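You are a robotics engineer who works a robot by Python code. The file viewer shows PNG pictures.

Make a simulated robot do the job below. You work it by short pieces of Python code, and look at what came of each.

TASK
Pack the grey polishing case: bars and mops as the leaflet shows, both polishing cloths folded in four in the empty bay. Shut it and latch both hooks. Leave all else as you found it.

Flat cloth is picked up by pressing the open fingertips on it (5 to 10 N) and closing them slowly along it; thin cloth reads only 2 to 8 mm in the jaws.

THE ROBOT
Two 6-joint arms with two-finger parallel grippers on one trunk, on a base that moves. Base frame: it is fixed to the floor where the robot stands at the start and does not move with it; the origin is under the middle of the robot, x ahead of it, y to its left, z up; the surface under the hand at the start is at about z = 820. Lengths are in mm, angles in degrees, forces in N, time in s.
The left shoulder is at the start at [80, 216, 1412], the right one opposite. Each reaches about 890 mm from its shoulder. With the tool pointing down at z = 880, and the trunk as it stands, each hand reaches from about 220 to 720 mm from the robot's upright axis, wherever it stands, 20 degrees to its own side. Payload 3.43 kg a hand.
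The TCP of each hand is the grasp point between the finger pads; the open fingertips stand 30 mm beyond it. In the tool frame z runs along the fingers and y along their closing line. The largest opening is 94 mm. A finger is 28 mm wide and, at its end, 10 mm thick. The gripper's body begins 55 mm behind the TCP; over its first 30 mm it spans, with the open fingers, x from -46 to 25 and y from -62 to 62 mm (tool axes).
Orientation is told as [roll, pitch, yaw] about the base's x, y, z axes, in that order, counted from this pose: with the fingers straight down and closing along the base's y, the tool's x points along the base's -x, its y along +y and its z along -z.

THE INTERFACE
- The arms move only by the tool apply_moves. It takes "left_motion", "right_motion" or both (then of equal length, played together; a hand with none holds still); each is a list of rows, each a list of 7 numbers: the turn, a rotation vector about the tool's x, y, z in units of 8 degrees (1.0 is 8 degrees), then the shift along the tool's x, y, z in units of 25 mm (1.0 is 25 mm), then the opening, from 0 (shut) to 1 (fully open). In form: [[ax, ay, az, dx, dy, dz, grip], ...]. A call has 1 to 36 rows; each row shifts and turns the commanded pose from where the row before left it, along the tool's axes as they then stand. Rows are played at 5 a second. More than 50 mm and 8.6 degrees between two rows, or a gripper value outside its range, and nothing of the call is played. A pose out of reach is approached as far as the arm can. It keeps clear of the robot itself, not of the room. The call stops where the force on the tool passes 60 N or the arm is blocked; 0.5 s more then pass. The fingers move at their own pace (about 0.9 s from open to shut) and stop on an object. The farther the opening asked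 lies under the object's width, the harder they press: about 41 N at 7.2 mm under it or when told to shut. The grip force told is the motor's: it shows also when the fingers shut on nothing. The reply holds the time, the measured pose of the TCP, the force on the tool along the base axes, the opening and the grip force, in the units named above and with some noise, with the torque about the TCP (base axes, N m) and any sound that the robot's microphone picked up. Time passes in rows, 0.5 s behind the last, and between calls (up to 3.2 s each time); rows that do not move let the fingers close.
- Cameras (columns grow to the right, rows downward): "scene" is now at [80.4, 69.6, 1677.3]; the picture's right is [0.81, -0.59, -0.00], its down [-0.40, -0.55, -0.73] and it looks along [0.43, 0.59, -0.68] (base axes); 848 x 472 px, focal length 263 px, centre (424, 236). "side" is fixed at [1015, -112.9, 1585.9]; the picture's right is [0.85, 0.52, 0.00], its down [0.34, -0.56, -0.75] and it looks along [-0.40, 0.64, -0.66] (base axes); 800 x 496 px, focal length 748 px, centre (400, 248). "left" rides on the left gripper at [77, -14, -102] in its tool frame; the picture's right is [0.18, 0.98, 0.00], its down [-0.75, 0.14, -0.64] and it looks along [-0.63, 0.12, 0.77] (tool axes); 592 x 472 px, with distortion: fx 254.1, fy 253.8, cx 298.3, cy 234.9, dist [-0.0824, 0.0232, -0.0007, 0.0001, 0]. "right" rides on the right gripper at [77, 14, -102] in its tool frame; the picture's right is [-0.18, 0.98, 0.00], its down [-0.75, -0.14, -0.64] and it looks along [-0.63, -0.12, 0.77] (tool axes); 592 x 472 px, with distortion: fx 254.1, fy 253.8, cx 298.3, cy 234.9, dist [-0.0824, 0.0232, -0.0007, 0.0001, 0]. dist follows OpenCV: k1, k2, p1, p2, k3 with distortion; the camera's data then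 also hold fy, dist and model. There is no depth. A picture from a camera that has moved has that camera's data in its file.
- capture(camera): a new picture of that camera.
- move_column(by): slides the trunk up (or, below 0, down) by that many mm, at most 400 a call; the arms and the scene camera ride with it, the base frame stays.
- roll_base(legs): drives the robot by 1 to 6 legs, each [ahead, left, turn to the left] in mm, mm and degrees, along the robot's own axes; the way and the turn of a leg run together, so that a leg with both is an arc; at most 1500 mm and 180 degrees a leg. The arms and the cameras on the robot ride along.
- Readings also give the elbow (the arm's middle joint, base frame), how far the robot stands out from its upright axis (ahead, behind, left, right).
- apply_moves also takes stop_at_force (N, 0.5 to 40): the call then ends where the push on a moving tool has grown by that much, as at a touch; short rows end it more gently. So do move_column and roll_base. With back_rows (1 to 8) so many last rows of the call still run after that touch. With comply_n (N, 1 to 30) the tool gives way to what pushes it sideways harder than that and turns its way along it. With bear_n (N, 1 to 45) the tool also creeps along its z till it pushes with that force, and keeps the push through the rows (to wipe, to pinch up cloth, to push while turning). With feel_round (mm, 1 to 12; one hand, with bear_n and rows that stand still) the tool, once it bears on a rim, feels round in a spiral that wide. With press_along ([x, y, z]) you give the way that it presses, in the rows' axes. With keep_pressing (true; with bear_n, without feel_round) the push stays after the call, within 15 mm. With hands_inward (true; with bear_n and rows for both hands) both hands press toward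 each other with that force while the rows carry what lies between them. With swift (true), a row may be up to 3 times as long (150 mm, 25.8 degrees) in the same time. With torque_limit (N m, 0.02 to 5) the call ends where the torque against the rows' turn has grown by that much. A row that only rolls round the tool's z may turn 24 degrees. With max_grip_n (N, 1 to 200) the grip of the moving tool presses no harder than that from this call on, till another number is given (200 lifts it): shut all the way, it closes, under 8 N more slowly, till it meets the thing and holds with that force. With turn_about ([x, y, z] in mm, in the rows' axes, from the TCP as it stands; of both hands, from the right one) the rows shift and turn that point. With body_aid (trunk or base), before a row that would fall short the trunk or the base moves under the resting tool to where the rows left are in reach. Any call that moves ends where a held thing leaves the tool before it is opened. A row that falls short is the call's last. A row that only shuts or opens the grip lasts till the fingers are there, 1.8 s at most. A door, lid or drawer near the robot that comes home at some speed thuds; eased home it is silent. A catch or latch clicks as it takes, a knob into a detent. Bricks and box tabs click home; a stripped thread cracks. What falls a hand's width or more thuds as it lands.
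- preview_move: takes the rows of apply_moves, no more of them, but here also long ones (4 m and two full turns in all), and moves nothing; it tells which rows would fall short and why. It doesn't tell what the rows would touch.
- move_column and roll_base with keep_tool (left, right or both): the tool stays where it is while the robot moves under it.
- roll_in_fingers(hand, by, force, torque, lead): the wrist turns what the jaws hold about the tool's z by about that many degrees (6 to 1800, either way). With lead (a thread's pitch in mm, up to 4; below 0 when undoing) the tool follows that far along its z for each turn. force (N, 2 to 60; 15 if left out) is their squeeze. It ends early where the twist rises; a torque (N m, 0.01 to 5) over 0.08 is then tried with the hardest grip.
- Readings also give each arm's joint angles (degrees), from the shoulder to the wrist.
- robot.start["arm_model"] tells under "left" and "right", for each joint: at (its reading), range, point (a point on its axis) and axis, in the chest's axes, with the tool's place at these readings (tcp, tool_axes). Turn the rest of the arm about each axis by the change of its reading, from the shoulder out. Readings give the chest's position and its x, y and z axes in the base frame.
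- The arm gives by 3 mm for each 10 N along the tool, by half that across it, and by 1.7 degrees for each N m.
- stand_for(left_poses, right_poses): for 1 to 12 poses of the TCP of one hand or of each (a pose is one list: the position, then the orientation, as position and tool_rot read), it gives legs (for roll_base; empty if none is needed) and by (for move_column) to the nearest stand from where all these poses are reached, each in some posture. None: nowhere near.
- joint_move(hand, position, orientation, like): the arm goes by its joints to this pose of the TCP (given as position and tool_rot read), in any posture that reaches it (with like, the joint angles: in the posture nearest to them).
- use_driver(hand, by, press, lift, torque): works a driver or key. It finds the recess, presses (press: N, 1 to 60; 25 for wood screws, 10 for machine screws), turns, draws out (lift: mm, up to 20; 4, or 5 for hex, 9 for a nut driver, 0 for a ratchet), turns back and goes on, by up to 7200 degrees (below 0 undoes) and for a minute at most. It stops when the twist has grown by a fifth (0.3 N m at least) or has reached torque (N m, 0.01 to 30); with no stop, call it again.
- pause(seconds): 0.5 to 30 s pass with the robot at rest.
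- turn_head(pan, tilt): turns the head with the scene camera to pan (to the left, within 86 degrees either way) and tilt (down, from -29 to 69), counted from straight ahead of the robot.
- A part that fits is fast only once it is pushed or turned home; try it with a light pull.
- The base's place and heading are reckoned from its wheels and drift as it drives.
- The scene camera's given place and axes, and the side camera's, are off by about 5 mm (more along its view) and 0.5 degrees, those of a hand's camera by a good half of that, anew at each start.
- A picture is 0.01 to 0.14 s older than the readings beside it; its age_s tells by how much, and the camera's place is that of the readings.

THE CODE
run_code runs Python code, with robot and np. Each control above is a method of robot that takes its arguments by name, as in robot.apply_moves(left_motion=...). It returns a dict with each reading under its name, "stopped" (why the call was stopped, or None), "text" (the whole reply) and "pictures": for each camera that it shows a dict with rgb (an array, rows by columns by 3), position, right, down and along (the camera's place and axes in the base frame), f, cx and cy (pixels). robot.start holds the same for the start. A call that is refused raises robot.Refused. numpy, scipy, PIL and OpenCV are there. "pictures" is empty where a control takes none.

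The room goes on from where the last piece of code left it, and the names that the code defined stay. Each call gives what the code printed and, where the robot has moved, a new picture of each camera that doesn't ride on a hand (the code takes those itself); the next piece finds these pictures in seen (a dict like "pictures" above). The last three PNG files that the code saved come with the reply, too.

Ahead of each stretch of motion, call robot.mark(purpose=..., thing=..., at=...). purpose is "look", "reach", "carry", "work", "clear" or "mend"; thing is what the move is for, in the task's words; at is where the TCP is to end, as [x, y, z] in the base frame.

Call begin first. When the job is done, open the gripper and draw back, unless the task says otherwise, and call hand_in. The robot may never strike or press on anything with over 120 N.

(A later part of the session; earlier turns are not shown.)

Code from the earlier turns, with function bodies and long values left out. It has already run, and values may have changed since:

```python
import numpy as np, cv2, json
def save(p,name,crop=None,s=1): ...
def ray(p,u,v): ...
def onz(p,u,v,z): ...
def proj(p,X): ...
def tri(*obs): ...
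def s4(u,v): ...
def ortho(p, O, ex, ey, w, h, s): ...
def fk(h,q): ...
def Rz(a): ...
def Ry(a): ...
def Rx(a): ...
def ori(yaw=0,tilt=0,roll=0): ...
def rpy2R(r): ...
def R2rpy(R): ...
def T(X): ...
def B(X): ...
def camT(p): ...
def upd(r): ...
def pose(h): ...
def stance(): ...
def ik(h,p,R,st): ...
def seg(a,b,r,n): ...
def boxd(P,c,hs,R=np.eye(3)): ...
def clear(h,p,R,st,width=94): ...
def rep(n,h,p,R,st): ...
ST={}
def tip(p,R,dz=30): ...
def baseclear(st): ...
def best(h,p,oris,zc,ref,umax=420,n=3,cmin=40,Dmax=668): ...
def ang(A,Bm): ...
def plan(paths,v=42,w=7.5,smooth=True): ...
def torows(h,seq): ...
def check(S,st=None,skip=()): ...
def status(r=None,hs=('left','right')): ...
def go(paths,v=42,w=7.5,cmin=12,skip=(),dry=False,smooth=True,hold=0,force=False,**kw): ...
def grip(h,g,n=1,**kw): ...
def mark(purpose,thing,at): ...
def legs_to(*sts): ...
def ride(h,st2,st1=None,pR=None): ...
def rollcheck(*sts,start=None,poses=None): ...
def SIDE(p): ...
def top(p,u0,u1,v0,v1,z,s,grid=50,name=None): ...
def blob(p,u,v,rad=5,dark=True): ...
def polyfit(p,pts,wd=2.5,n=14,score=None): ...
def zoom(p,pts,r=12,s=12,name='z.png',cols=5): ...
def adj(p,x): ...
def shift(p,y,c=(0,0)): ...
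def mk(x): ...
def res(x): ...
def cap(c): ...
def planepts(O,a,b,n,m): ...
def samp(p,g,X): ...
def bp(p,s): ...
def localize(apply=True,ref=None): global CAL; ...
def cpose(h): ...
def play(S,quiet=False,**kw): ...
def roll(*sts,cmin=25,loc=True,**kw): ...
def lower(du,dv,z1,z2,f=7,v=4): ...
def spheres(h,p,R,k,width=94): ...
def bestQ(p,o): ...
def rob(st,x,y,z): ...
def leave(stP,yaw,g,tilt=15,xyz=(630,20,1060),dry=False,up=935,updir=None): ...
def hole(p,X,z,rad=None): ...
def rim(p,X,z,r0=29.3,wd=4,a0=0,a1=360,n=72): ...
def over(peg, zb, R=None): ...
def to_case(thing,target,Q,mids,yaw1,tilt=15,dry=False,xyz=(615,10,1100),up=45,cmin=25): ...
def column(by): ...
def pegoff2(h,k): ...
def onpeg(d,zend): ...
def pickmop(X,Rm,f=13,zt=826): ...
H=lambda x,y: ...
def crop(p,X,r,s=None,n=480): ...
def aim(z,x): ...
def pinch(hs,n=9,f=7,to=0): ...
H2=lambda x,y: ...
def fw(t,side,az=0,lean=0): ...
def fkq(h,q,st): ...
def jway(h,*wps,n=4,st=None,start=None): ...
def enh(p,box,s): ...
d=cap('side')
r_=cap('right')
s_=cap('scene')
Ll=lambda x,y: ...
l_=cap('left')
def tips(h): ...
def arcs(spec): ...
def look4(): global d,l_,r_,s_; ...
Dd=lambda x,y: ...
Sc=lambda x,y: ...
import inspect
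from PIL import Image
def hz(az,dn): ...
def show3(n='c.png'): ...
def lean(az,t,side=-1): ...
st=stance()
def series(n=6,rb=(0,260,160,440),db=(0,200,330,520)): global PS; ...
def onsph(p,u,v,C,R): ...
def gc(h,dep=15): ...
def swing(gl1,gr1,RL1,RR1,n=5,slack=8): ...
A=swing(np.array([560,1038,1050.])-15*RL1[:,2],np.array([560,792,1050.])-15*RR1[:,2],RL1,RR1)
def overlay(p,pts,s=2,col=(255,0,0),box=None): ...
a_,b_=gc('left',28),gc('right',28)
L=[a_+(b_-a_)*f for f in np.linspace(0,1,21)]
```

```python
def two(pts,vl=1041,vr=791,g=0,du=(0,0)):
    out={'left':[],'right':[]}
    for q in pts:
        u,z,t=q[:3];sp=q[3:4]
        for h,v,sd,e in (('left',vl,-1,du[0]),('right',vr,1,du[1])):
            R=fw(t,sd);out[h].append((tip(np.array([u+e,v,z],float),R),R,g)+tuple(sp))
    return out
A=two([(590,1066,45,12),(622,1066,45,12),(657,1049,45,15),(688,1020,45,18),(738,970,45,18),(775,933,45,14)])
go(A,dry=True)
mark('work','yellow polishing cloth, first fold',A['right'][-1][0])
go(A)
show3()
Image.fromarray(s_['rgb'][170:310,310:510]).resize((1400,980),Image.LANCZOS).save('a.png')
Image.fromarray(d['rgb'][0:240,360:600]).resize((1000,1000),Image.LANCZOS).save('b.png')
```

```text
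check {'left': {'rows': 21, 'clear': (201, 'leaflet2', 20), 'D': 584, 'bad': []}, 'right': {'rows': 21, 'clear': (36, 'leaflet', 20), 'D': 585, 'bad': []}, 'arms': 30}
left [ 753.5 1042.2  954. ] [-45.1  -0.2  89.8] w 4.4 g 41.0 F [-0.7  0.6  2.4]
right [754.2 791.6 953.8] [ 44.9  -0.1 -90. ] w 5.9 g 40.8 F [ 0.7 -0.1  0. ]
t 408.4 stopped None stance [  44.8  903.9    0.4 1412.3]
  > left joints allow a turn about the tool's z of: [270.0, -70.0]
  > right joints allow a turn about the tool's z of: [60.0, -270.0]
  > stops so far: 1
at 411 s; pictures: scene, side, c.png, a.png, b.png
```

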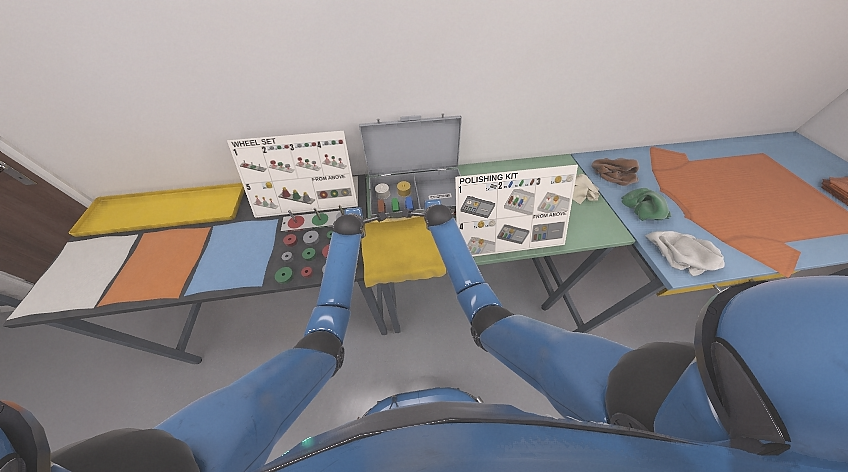

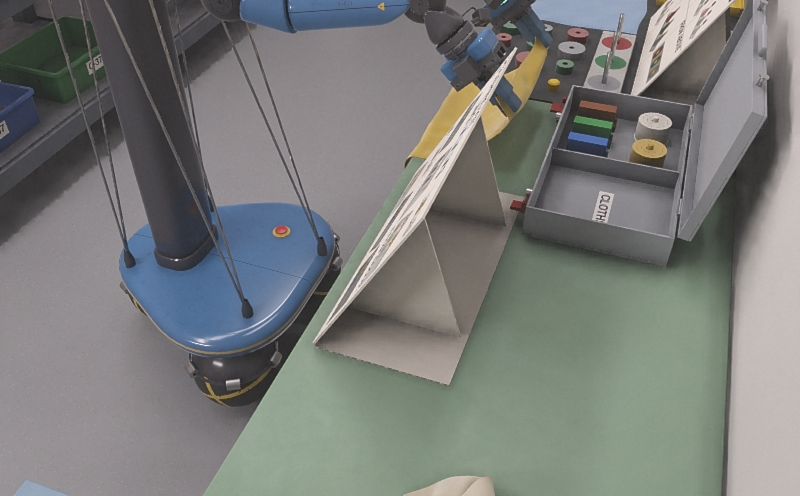

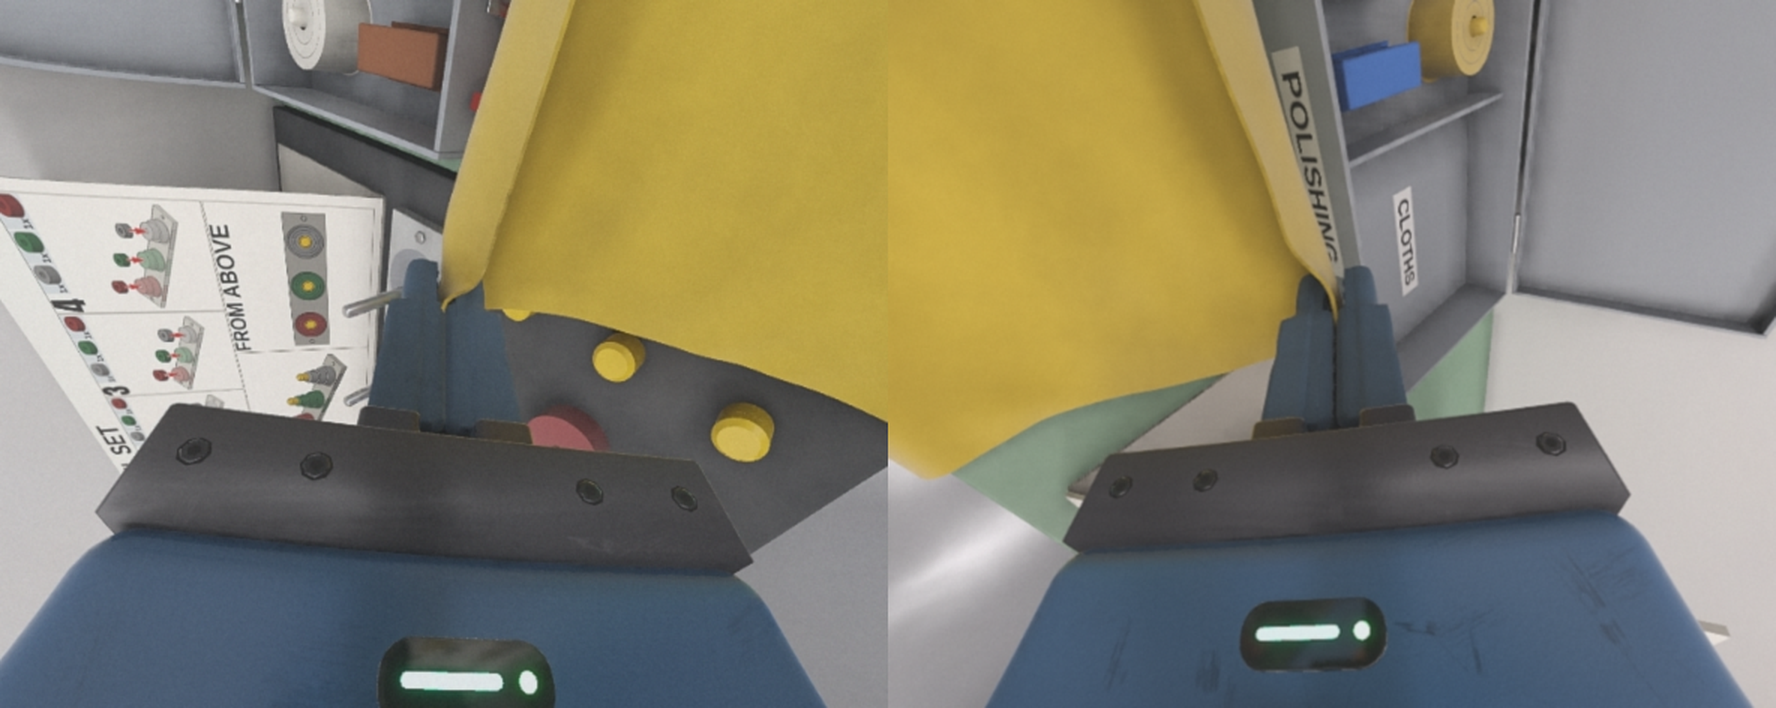

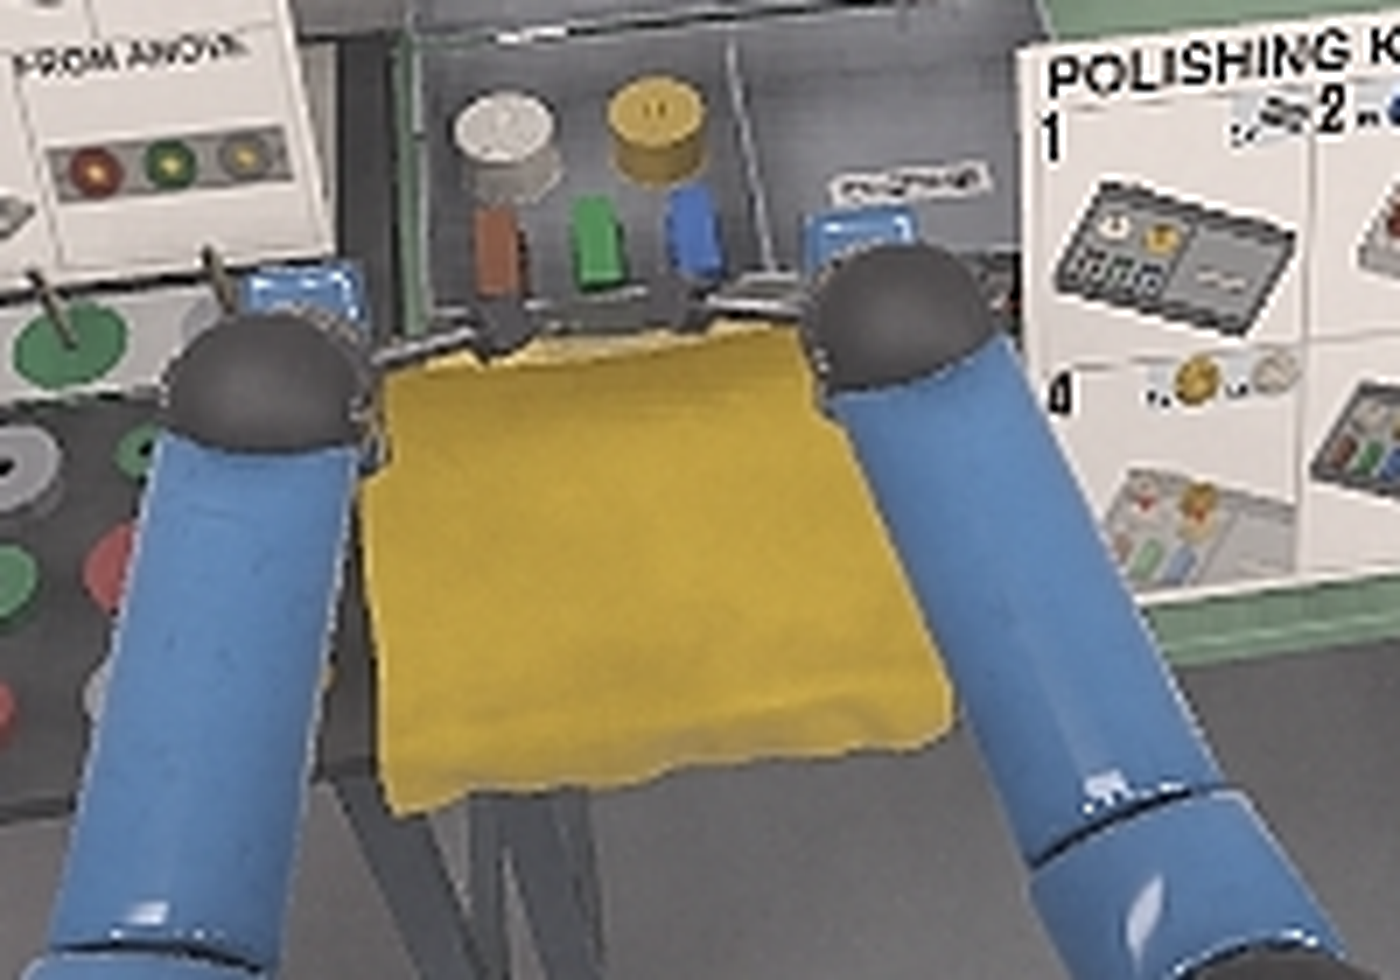

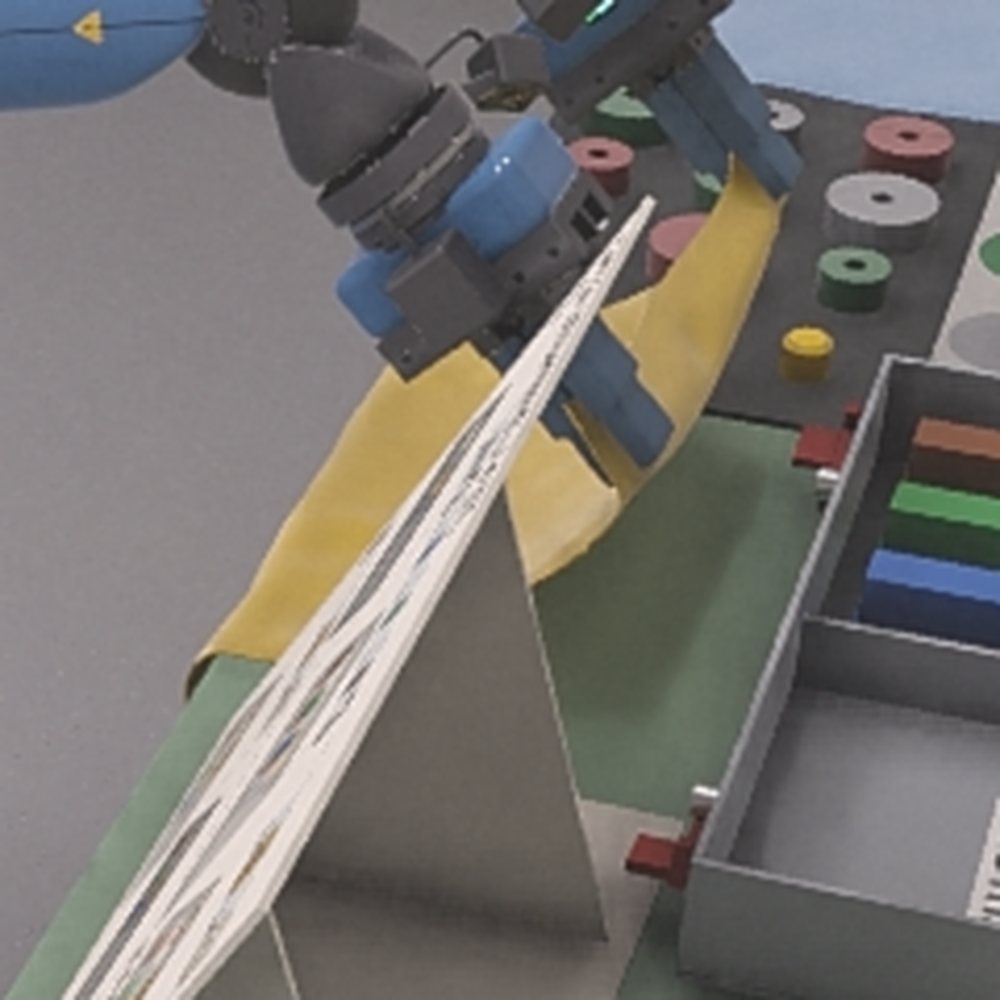

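```python
def onu(p,x,y,u):
    o,dd=ray(p,x,y);return o+dd*(u-o[0])/dd[0]
print('D',tri((d,405.1,168),(s_,445.7,275)))
for x,y in [(398,818),(470,795),(620,790),(700,762),(800,752),(905,752),(950,735)]:
    print([np.round(onu(s_,310+x/7,170+y/7,u)) for u in (604,610)])
print('edge',onz(s_,310+1200/7,170+640/7,820),onz(s_,310+350/7,170+757/7,820),onz(d,360+215/4.167,657/4.167,820))
for x,y in [(490,308),(600,322),(750,368),(885,418)]: print('Ledge',onz(l_,x/1.5,y/1.5,824))
for x,y in [(1275,357),(1150,390),(1050,418),(955,470)]: print('Redge',onz(r_,(x-888)/1.5,y/1.5,824))
```

```text
D (array([592.1, 762.6, 786.8]), [3.8143794405257845, 3.8143794405257454])
[array([ 604., 1059.,  736.]), array([ 610., 1061.,  724.])]
[array([ 604., 1018.,  753.]), array([ 610., 1019.,  741.])]
[array([604., 938., 738.]), array([610., 939., 725.])]
[array([604., 893., 760.]), array([610., 893., 748.])]
[array([604., 839., 757.]), array([610., 838., 745.])]
[array([604., 780., 742.]), array([610., 779., 729.])]
[array([604., 756., 756.]), array([610., 754., 744.])]
edge [609.2 625.5 820. ] [ 599.9 1068.6  820. ] [610.4 756.3 820. ]
Ledge [ 820.1 1114.4  824. ]
Ledge [ 743. 1078.  824.]
Ledge [ 667.2 1057.1  824. ]
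Ledge [ 617.5 1047.4  824. ]
Redge [793.1 691.4 824. ]
Redge [706.9 729.1 824. ]
Redge [658.  749.4 824. ]
Redge [614. 753. 824.]
at 411 s; pictures: none, as the robot has not moved
```

```python
A=two([(805,927,45,10),(840,922,45,7)])
go(A,dry=True)
mark('work','yellow polishing cloth, first fold',A['right'][-1][0])
go(A)
show3()
Image.fromarray(s_['rgb'][170:310,310:510]).resize((1400,980),Image.LANCZOS).save('a.png')
Image.fromarray(d['rgb'][0:240,360:600]).resize((1000,1000),Image.LANCZOS).save('b.png')
```

```text
check {'left': {'rows': 11, 'clear': (141, 'leaflet2', 10), 'D': 644, 'bad': []}, 'right': {'rows': 11, 'clear': (34, 'leaflet', 10), 'D': 645, 'bad': []}, 'arms': 34}
left [ 818.6 1042.1  942.7] [-45.   -0.3  89.8] w 4.5 g 41.3 F [-1.3 -0.1  1.7]
right [819.5 791.7 943.1] [ 44.9  -0.1 -90. ] w 5.9 g 41.2 F [ 0.3 -2.1 -0.6]
t 413.1 stopped None stance [  45.1  903.8    0.4 1412.3]
  > left joints allow a turn about the tool's z of: [270.0, -70.0]
  > right joints allow a turn about the tool's z of: [60.0, -270.0]
  > stops so far: 1
at 415 s; pictures: scene, side, c.png, a.png, b.png
```

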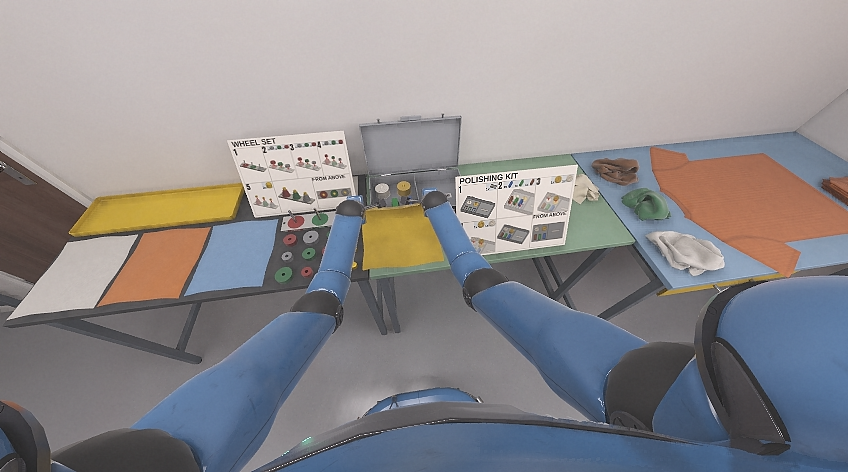

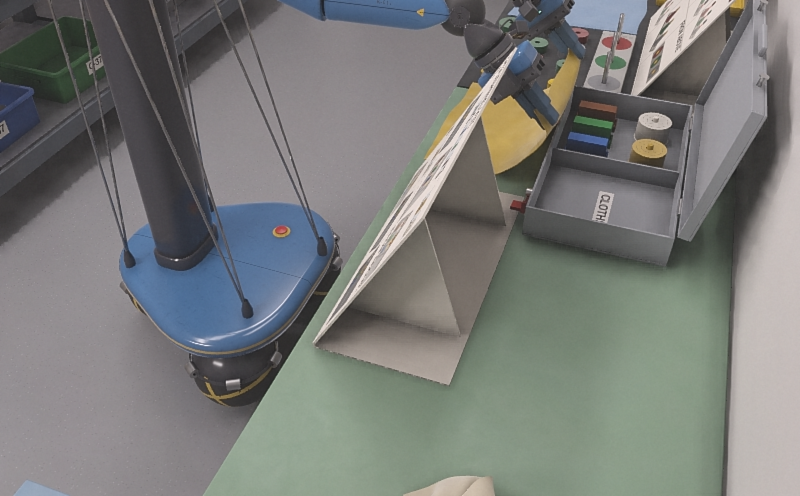

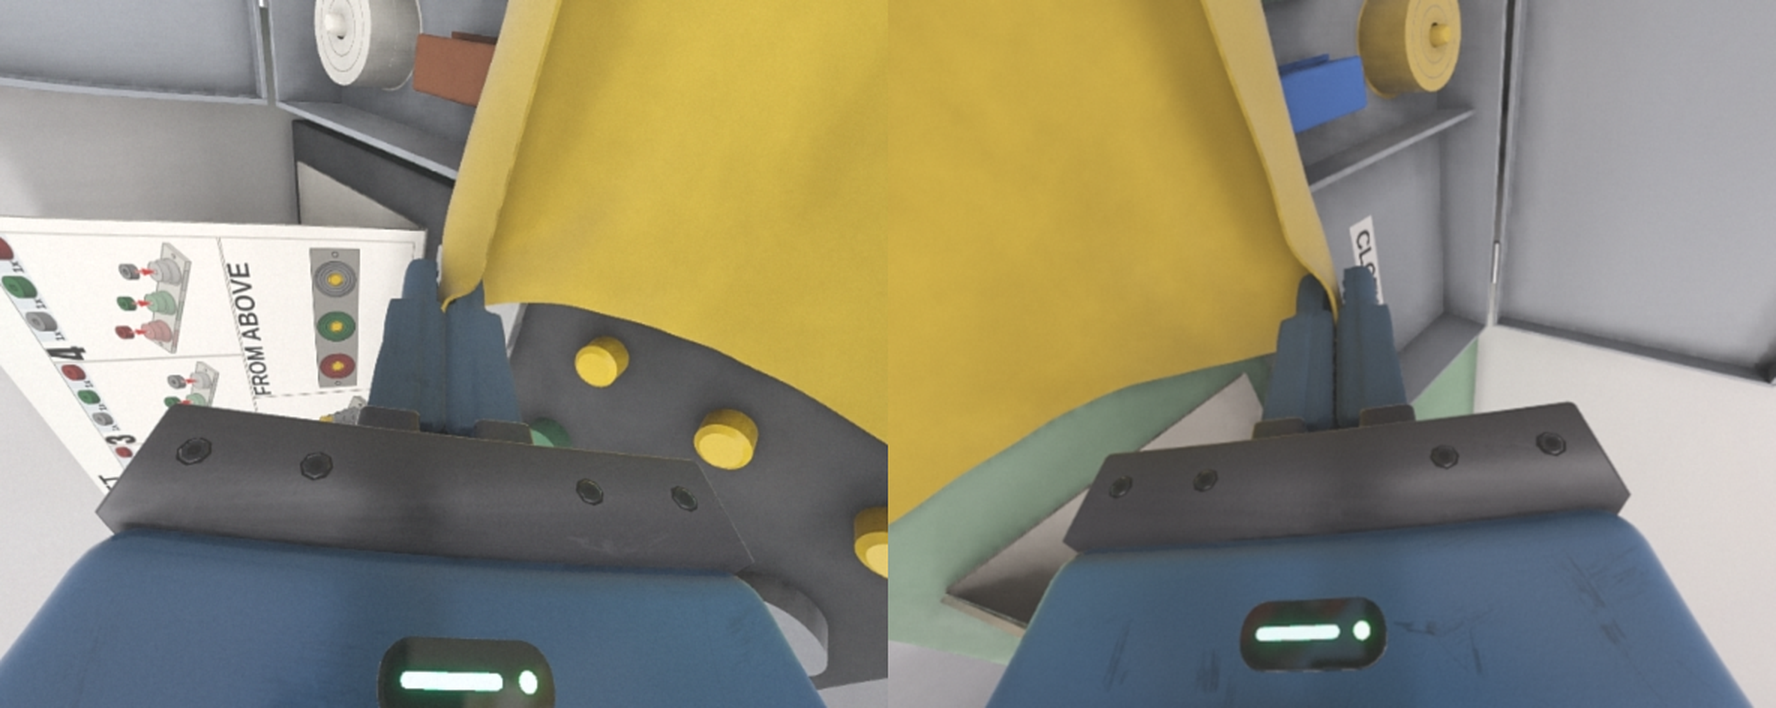

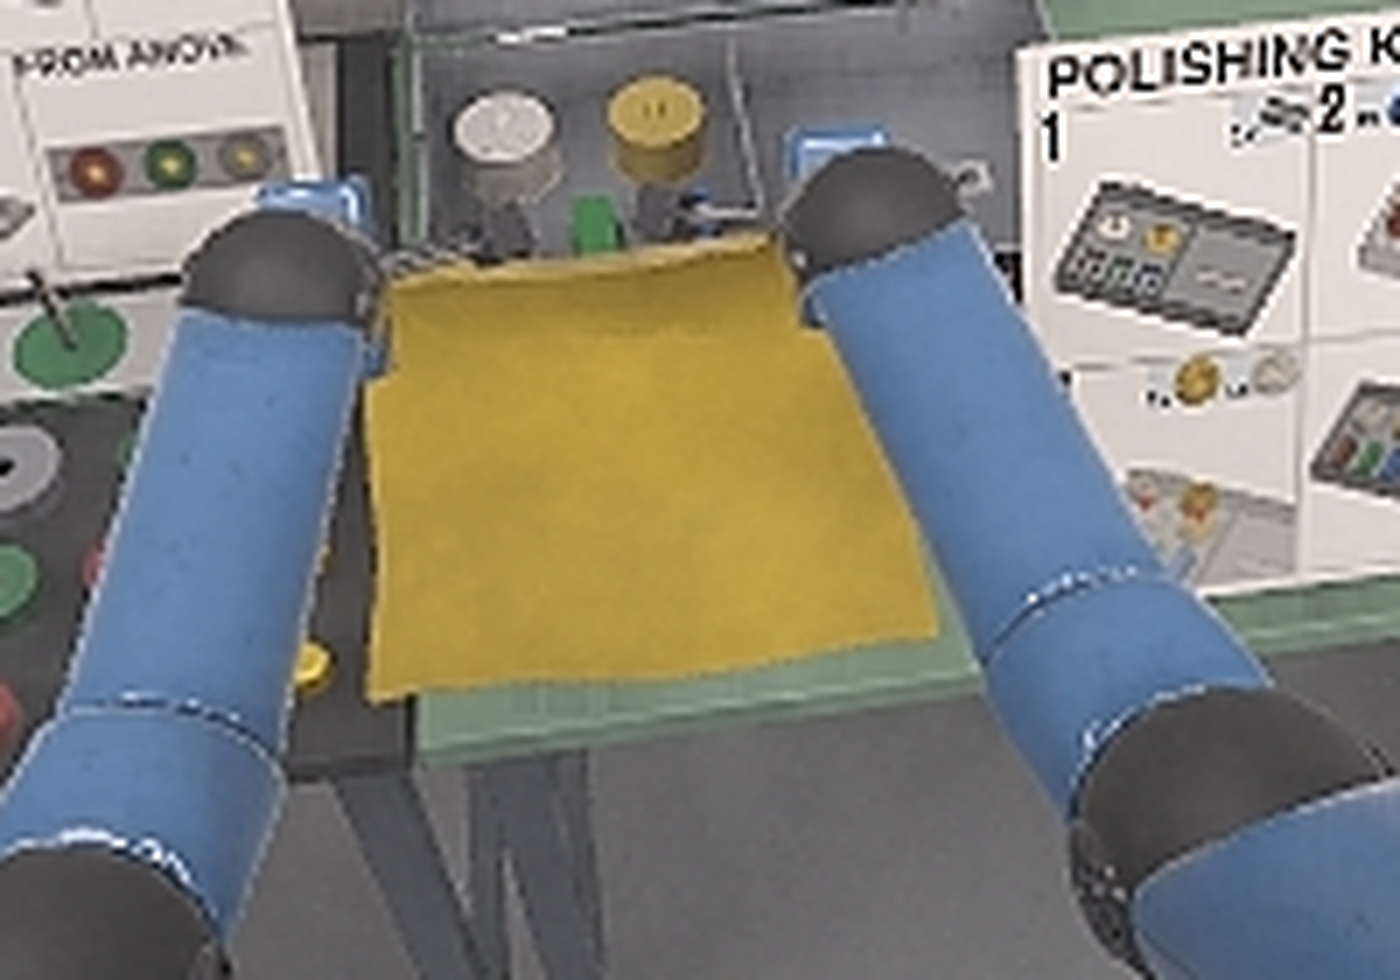

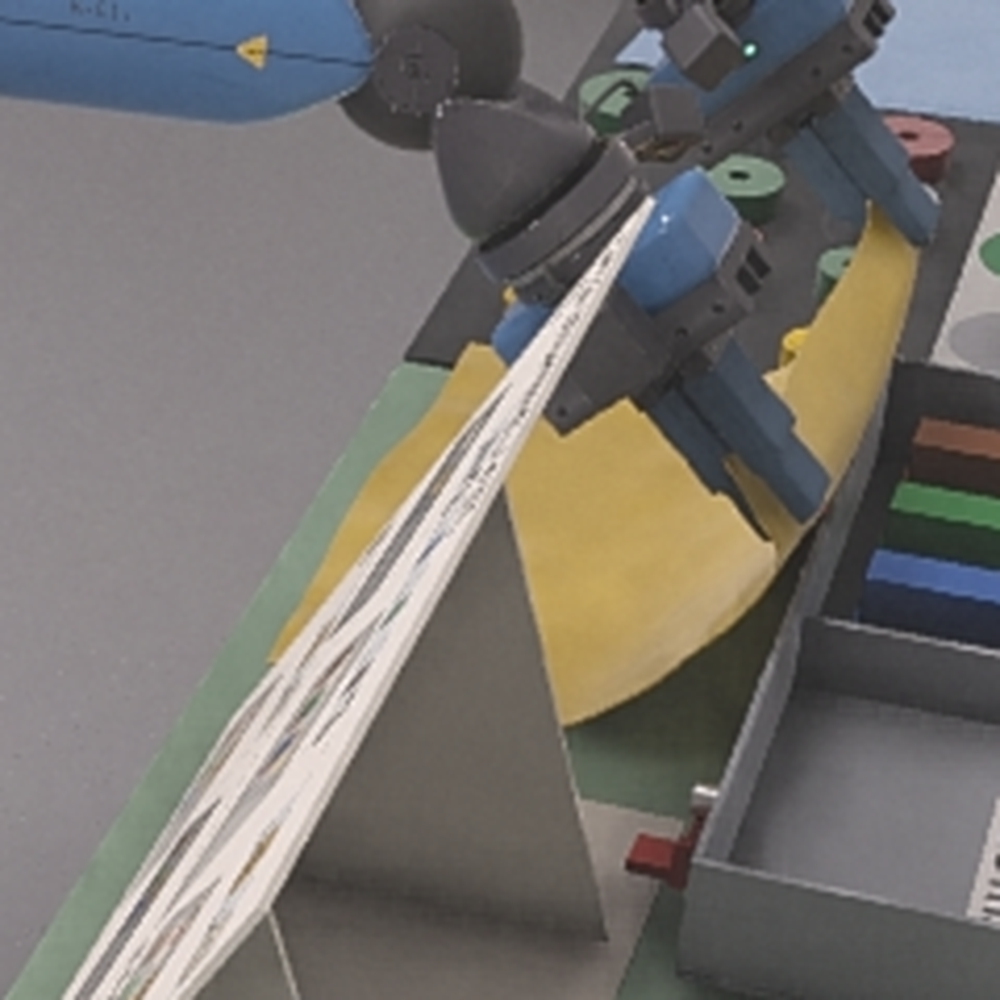

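```python
for x,y in [(370,702),(520,682),(700,677),(938,635)]: print('scene',onz(s_,310+x/7-.43,170+y/7-.43,823))
for x,y in [(472,343),(420,425),(360,490),(270,660)]: print('side',onz(d,360+x/4.167-.38,y/4.167-.38,823))
for x,y in [(720,350),(800,390),(885,440)]: print('Ledge',onz(l_,x/1.5,y/1.5,824))
for x,y in [(1050,418),(955,475),(890,520)]: print('Redge',onz(r_,(x-888)/1.5,y/1.5,824))
```

```text
scene [ 630.4 1059.6  823. ]
scene [631.9 982.7 823. ]
scene [622.4 890.1 823. ]
scene [630.8 763.5 823. ]
side [ 637.4 1054.7  823. ]
side [636.4 969.9 823. ]
side [627.6 904.1 823. ]
side [633.7 759.2 823. ]
Ledge [ 748.  1051.6  824. ]
Ledge [ 713.  1049.6  824. ]
Ledge [ 680.1 1050.9  824. ]
Redge [724.8 755.4 824. ]
Redge [681.4 756.6 824. ]
Redge [655.4 754.5 824. ]
at 415 s; pictures: none, as the robot has not moved
```

```python
def two2(pts,g=0):
    out={'left':[],'right':[]}
    for u,z,t,yw,vl,vr,sp in pts:
        for h,v,sd in (('left',vl,-1),('right',vr,1)):
            R=fw(t,sd)@Ry(yw);out[h].append((tip(np.array([u,v,z],float),R),R,g,sp))
    return out
A=two2([(812,936,45,0,1041,790,16),(776,945,46,0,1040,789,18),(735,938,49,2,1039,788,18),(698,915,52,5,1038,787,18),(671,880,55,9,1037,786,15),(657,841,57,12,1036,785,10)])
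print(A['right'][-1][1])
go(A,dry=True)
for h in A: rep(h,h,A[h][-1][0],A[h][-1][1],st)
```

```text
[[-0.2  0.5  0.8]
 [ 1.   0.   0.2]
 [ 0.1  0.8 -0.5]]
check {'left': {'rows': 19, 'clear': (144, 'leaflet2', 0), 'D': 640, 'bad': []}, 'right': {'rows': 19, 'clear': (33, 'leaflet', 3), 'D': 641, 'bad': []}, 'arms': 34}
left left ok D563 [ -6.  -0.   0.  82.  17. -25.  78.] [('leaflet2', 266), ('leaflet', 285)]
right right ok D562 [ -8.  -1.   0.  82.  13. -24.  83.] [('leaflet', 55), ('leafsup', 149)]
at 415 s; pictures: none, as the robot has not moved
```

```python
mark('work','yellow polishing cloth, first fold',A['right'][-1][0])
go(A)
def views():
    show3()
    Image.fromarray(s_['rgb'][170:310,310:510]).resize((1400,980),Image.LANCZOS).save('a.png')
    Image.fromarray(d['rgb'][0:240,360:600]).resize((1000,1000),Image.LANCZOS).save('b.png')
views()
```

```text
left [ 631.7 1043.2  856. ] [-57.8   6.4  80. ] w 4.0 g 40.6 F [-1.8 -0.8  3. ]
right [632.4 779.6 856.9] [ 57.4   6.4 -79.9] w 5.9 g 40.6 F [ 2.4 -0.1  0.6]
t 418.7 stopped None stance [  44.8  903.8    0.4 1412.3]
  > left joints allow a turn about the tool's z of: [250.0, -90.0]
  > right joints allow a turn about the tool's z of: [90.0, -250.0]
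  > stops so far: 1
at 420 s; pictures: scene, side, c.png, a.png, b.png
```

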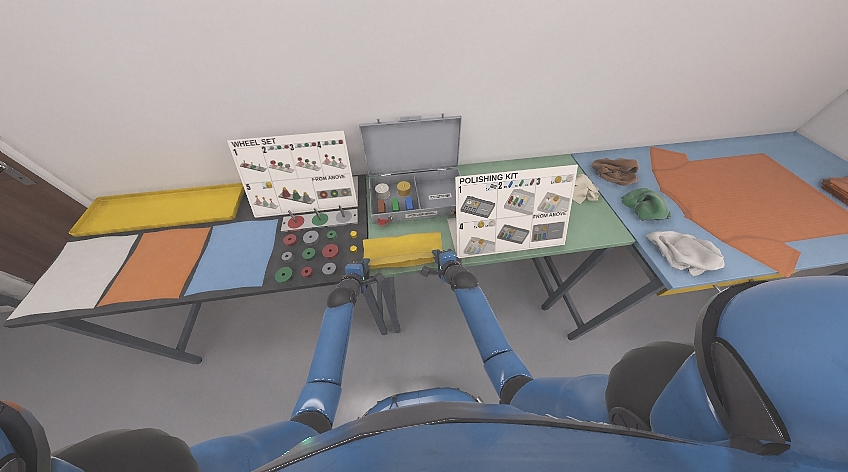

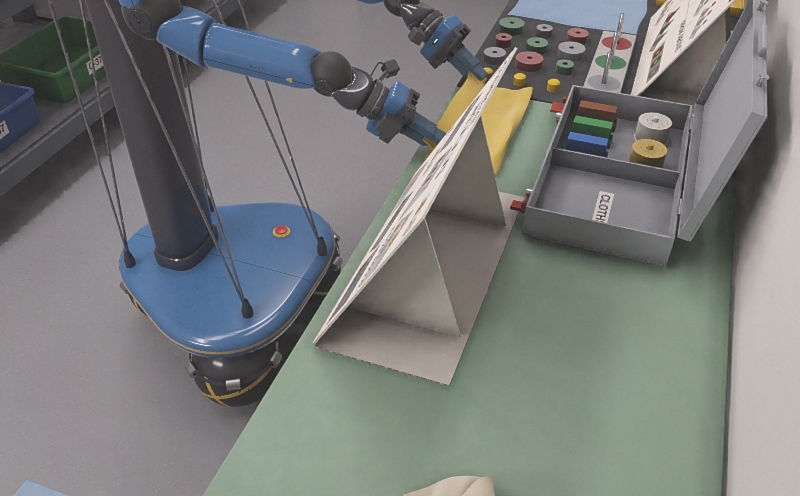

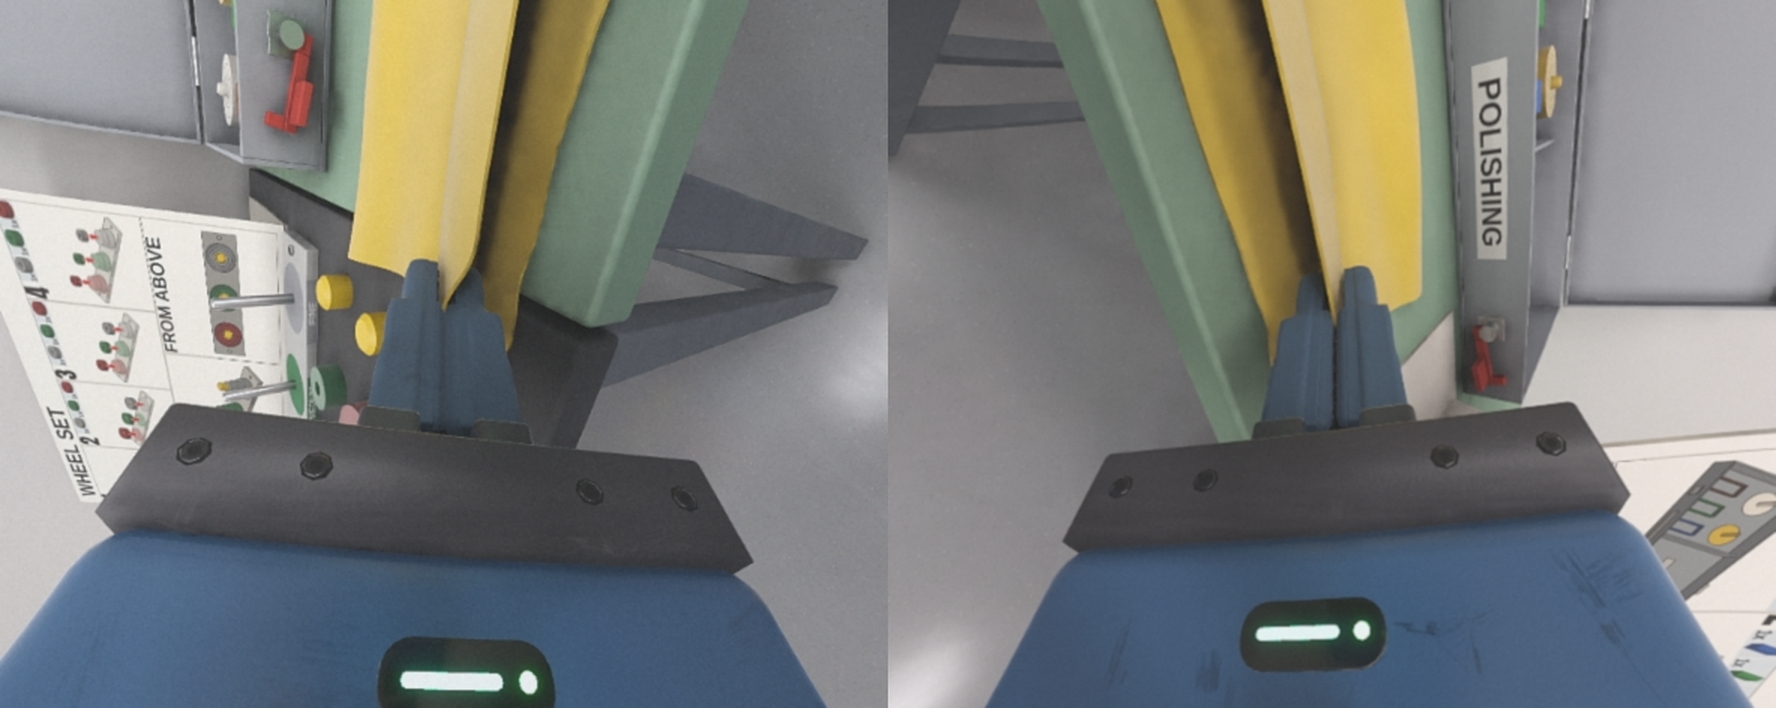

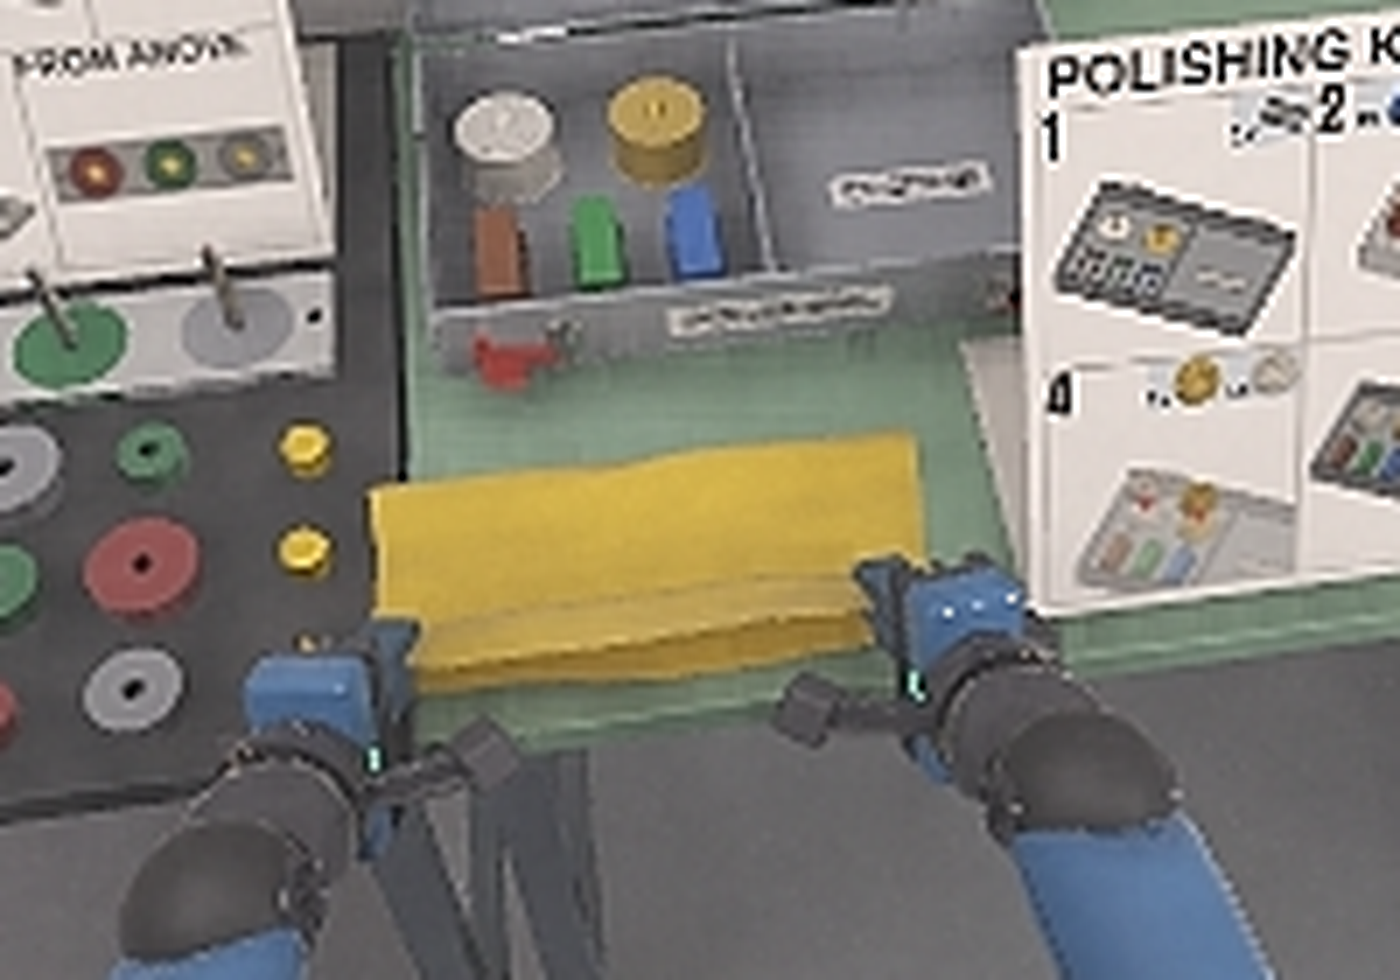

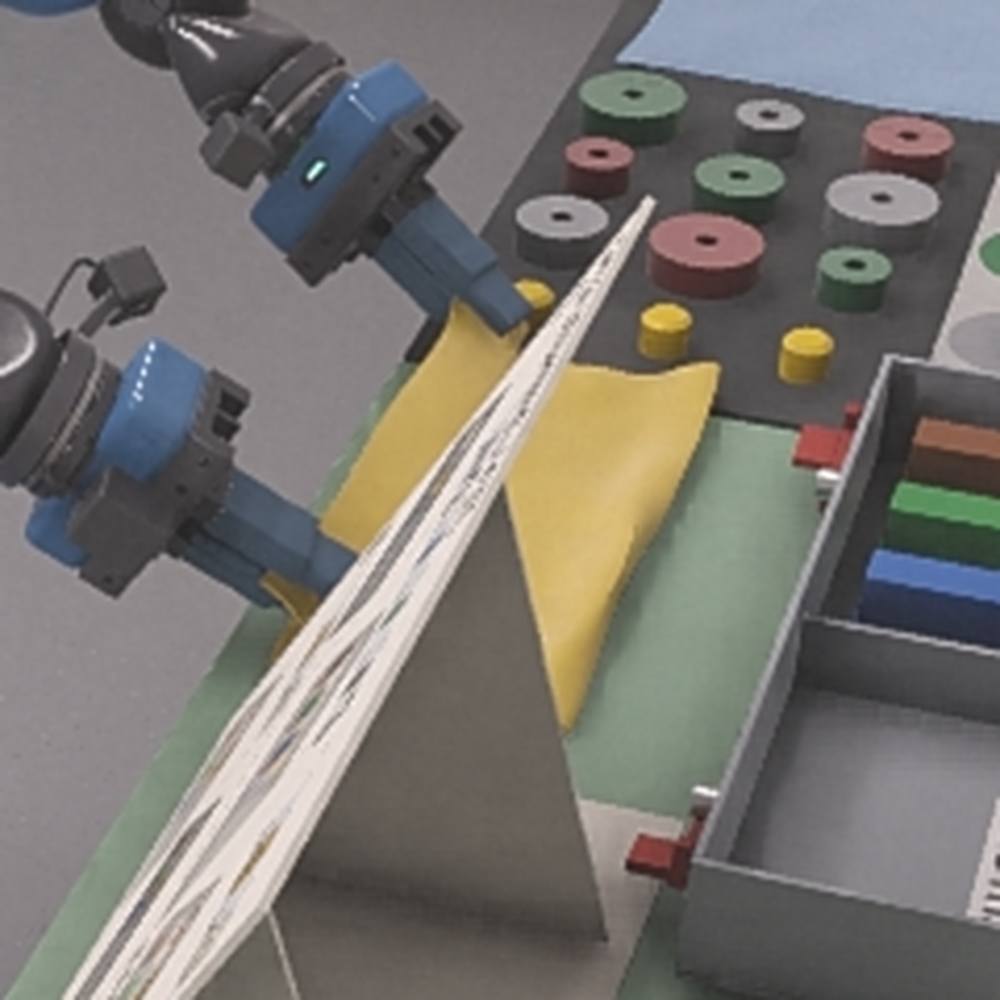

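```python
for x,y in [(372,490),(620,465),(915,433),(430,693),(700,678),(860,648),(430,668),(620,640),(800,612)]: print('scene',onz(s_,310+x/7-.43,170+y/7-.43,830))
for x,y in [(718,368),(640,530),(570,730)]: print('side',onz(d,360+x/4.167-.38,y/4.167-.38,832))
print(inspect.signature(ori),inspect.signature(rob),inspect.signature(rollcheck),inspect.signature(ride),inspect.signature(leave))
print(ori(0,0),ST['trunk travel left (down, up)'])
for s2 in ([345,800,0],[345,780,-10],[345,760,0],[330,780,-15],[360,760,-5]):
    s2=np.array(s2+[1412.]);print(s2,baseclear(s2))
    Rv=aim((0,0,-1),(-1,0,0))
    rep('pinch','left',np.array([705,905,850.]),Rv,s2)
    for P,ln in (((955,650,975),10),((955,785,845),35)):
        R=Rx(-ln)@Ry(-5)@Rv;rep('bay','left',tip(np.array(P,float),R),R,s2)
print(R)
```

```text
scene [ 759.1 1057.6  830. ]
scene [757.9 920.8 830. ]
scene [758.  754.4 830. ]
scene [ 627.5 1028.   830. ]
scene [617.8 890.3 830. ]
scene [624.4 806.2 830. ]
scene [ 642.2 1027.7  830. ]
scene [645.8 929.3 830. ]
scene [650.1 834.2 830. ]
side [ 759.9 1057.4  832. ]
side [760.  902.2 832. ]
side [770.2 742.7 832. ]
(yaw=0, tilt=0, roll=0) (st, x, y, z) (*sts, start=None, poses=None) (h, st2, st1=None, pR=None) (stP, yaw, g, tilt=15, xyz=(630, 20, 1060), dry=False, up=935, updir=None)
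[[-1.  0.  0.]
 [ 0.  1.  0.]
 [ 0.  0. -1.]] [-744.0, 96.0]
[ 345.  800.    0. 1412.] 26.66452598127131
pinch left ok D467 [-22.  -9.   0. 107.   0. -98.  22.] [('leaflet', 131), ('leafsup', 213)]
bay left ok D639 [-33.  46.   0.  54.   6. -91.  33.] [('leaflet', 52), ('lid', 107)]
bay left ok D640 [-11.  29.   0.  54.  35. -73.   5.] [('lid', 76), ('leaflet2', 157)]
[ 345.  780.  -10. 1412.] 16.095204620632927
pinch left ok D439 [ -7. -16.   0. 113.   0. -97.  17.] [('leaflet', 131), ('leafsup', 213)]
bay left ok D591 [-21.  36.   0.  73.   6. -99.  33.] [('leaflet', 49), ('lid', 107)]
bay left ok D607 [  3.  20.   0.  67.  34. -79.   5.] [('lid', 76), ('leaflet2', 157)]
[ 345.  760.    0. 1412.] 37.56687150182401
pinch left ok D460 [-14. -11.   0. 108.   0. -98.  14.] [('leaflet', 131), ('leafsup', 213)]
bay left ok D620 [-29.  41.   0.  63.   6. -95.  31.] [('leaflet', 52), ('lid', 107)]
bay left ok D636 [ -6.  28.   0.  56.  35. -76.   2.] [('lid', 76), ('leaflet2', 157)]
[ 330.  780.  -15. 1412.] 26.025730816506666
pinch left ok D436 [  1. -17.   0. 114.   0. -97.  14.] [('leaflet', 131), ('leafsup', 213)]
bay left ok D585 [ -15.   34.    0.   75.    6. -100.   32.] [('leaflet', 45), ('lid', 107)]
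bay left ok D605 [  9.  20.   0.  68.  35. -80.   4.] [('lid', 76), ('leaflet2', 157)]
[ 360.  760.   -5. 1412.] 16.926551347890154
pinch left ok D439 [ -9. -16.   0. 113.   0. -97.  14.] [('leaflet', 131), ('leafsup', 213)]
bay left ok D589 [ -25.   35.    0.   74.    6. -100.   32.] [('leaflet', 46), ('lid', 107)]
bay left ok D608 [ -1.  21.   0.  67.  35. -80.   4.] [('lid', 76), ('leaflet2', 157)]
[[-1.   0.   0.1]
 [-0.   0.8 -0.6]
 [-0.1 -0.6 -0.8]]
at 420 s; pictures: none, as the robot has not moved
```

```python
print(tri((s_,310+372/7-.43,170+490/7-.43),(d,360+718/4.167-.38,368/4.167-.38),(l_,350/1.5,258/1.5)))
print(tri((s_,310+915/7-.43,170+433/7-.43),(r_,(1420-888)/1.5,297/1.5)))
Image.fromarray(np.hstack([enh(l_,(200,0,440,260),4),enh(r_,(150,0,390,260),4)])).save('a.png')
Image.fromarray(enh(d,(460,70,560,190),9)).save('b.png')
```

```text
(array([ 759.2, 1055.8,  834.9]), [3.148785252492439, 1.9962483224507115, 3.5178127762394285])
(array([751.2, 751.5, 835.5]), [4.61037978983296, 4.610379789833077])
at 420 s; pictures: a.png, b.png
```

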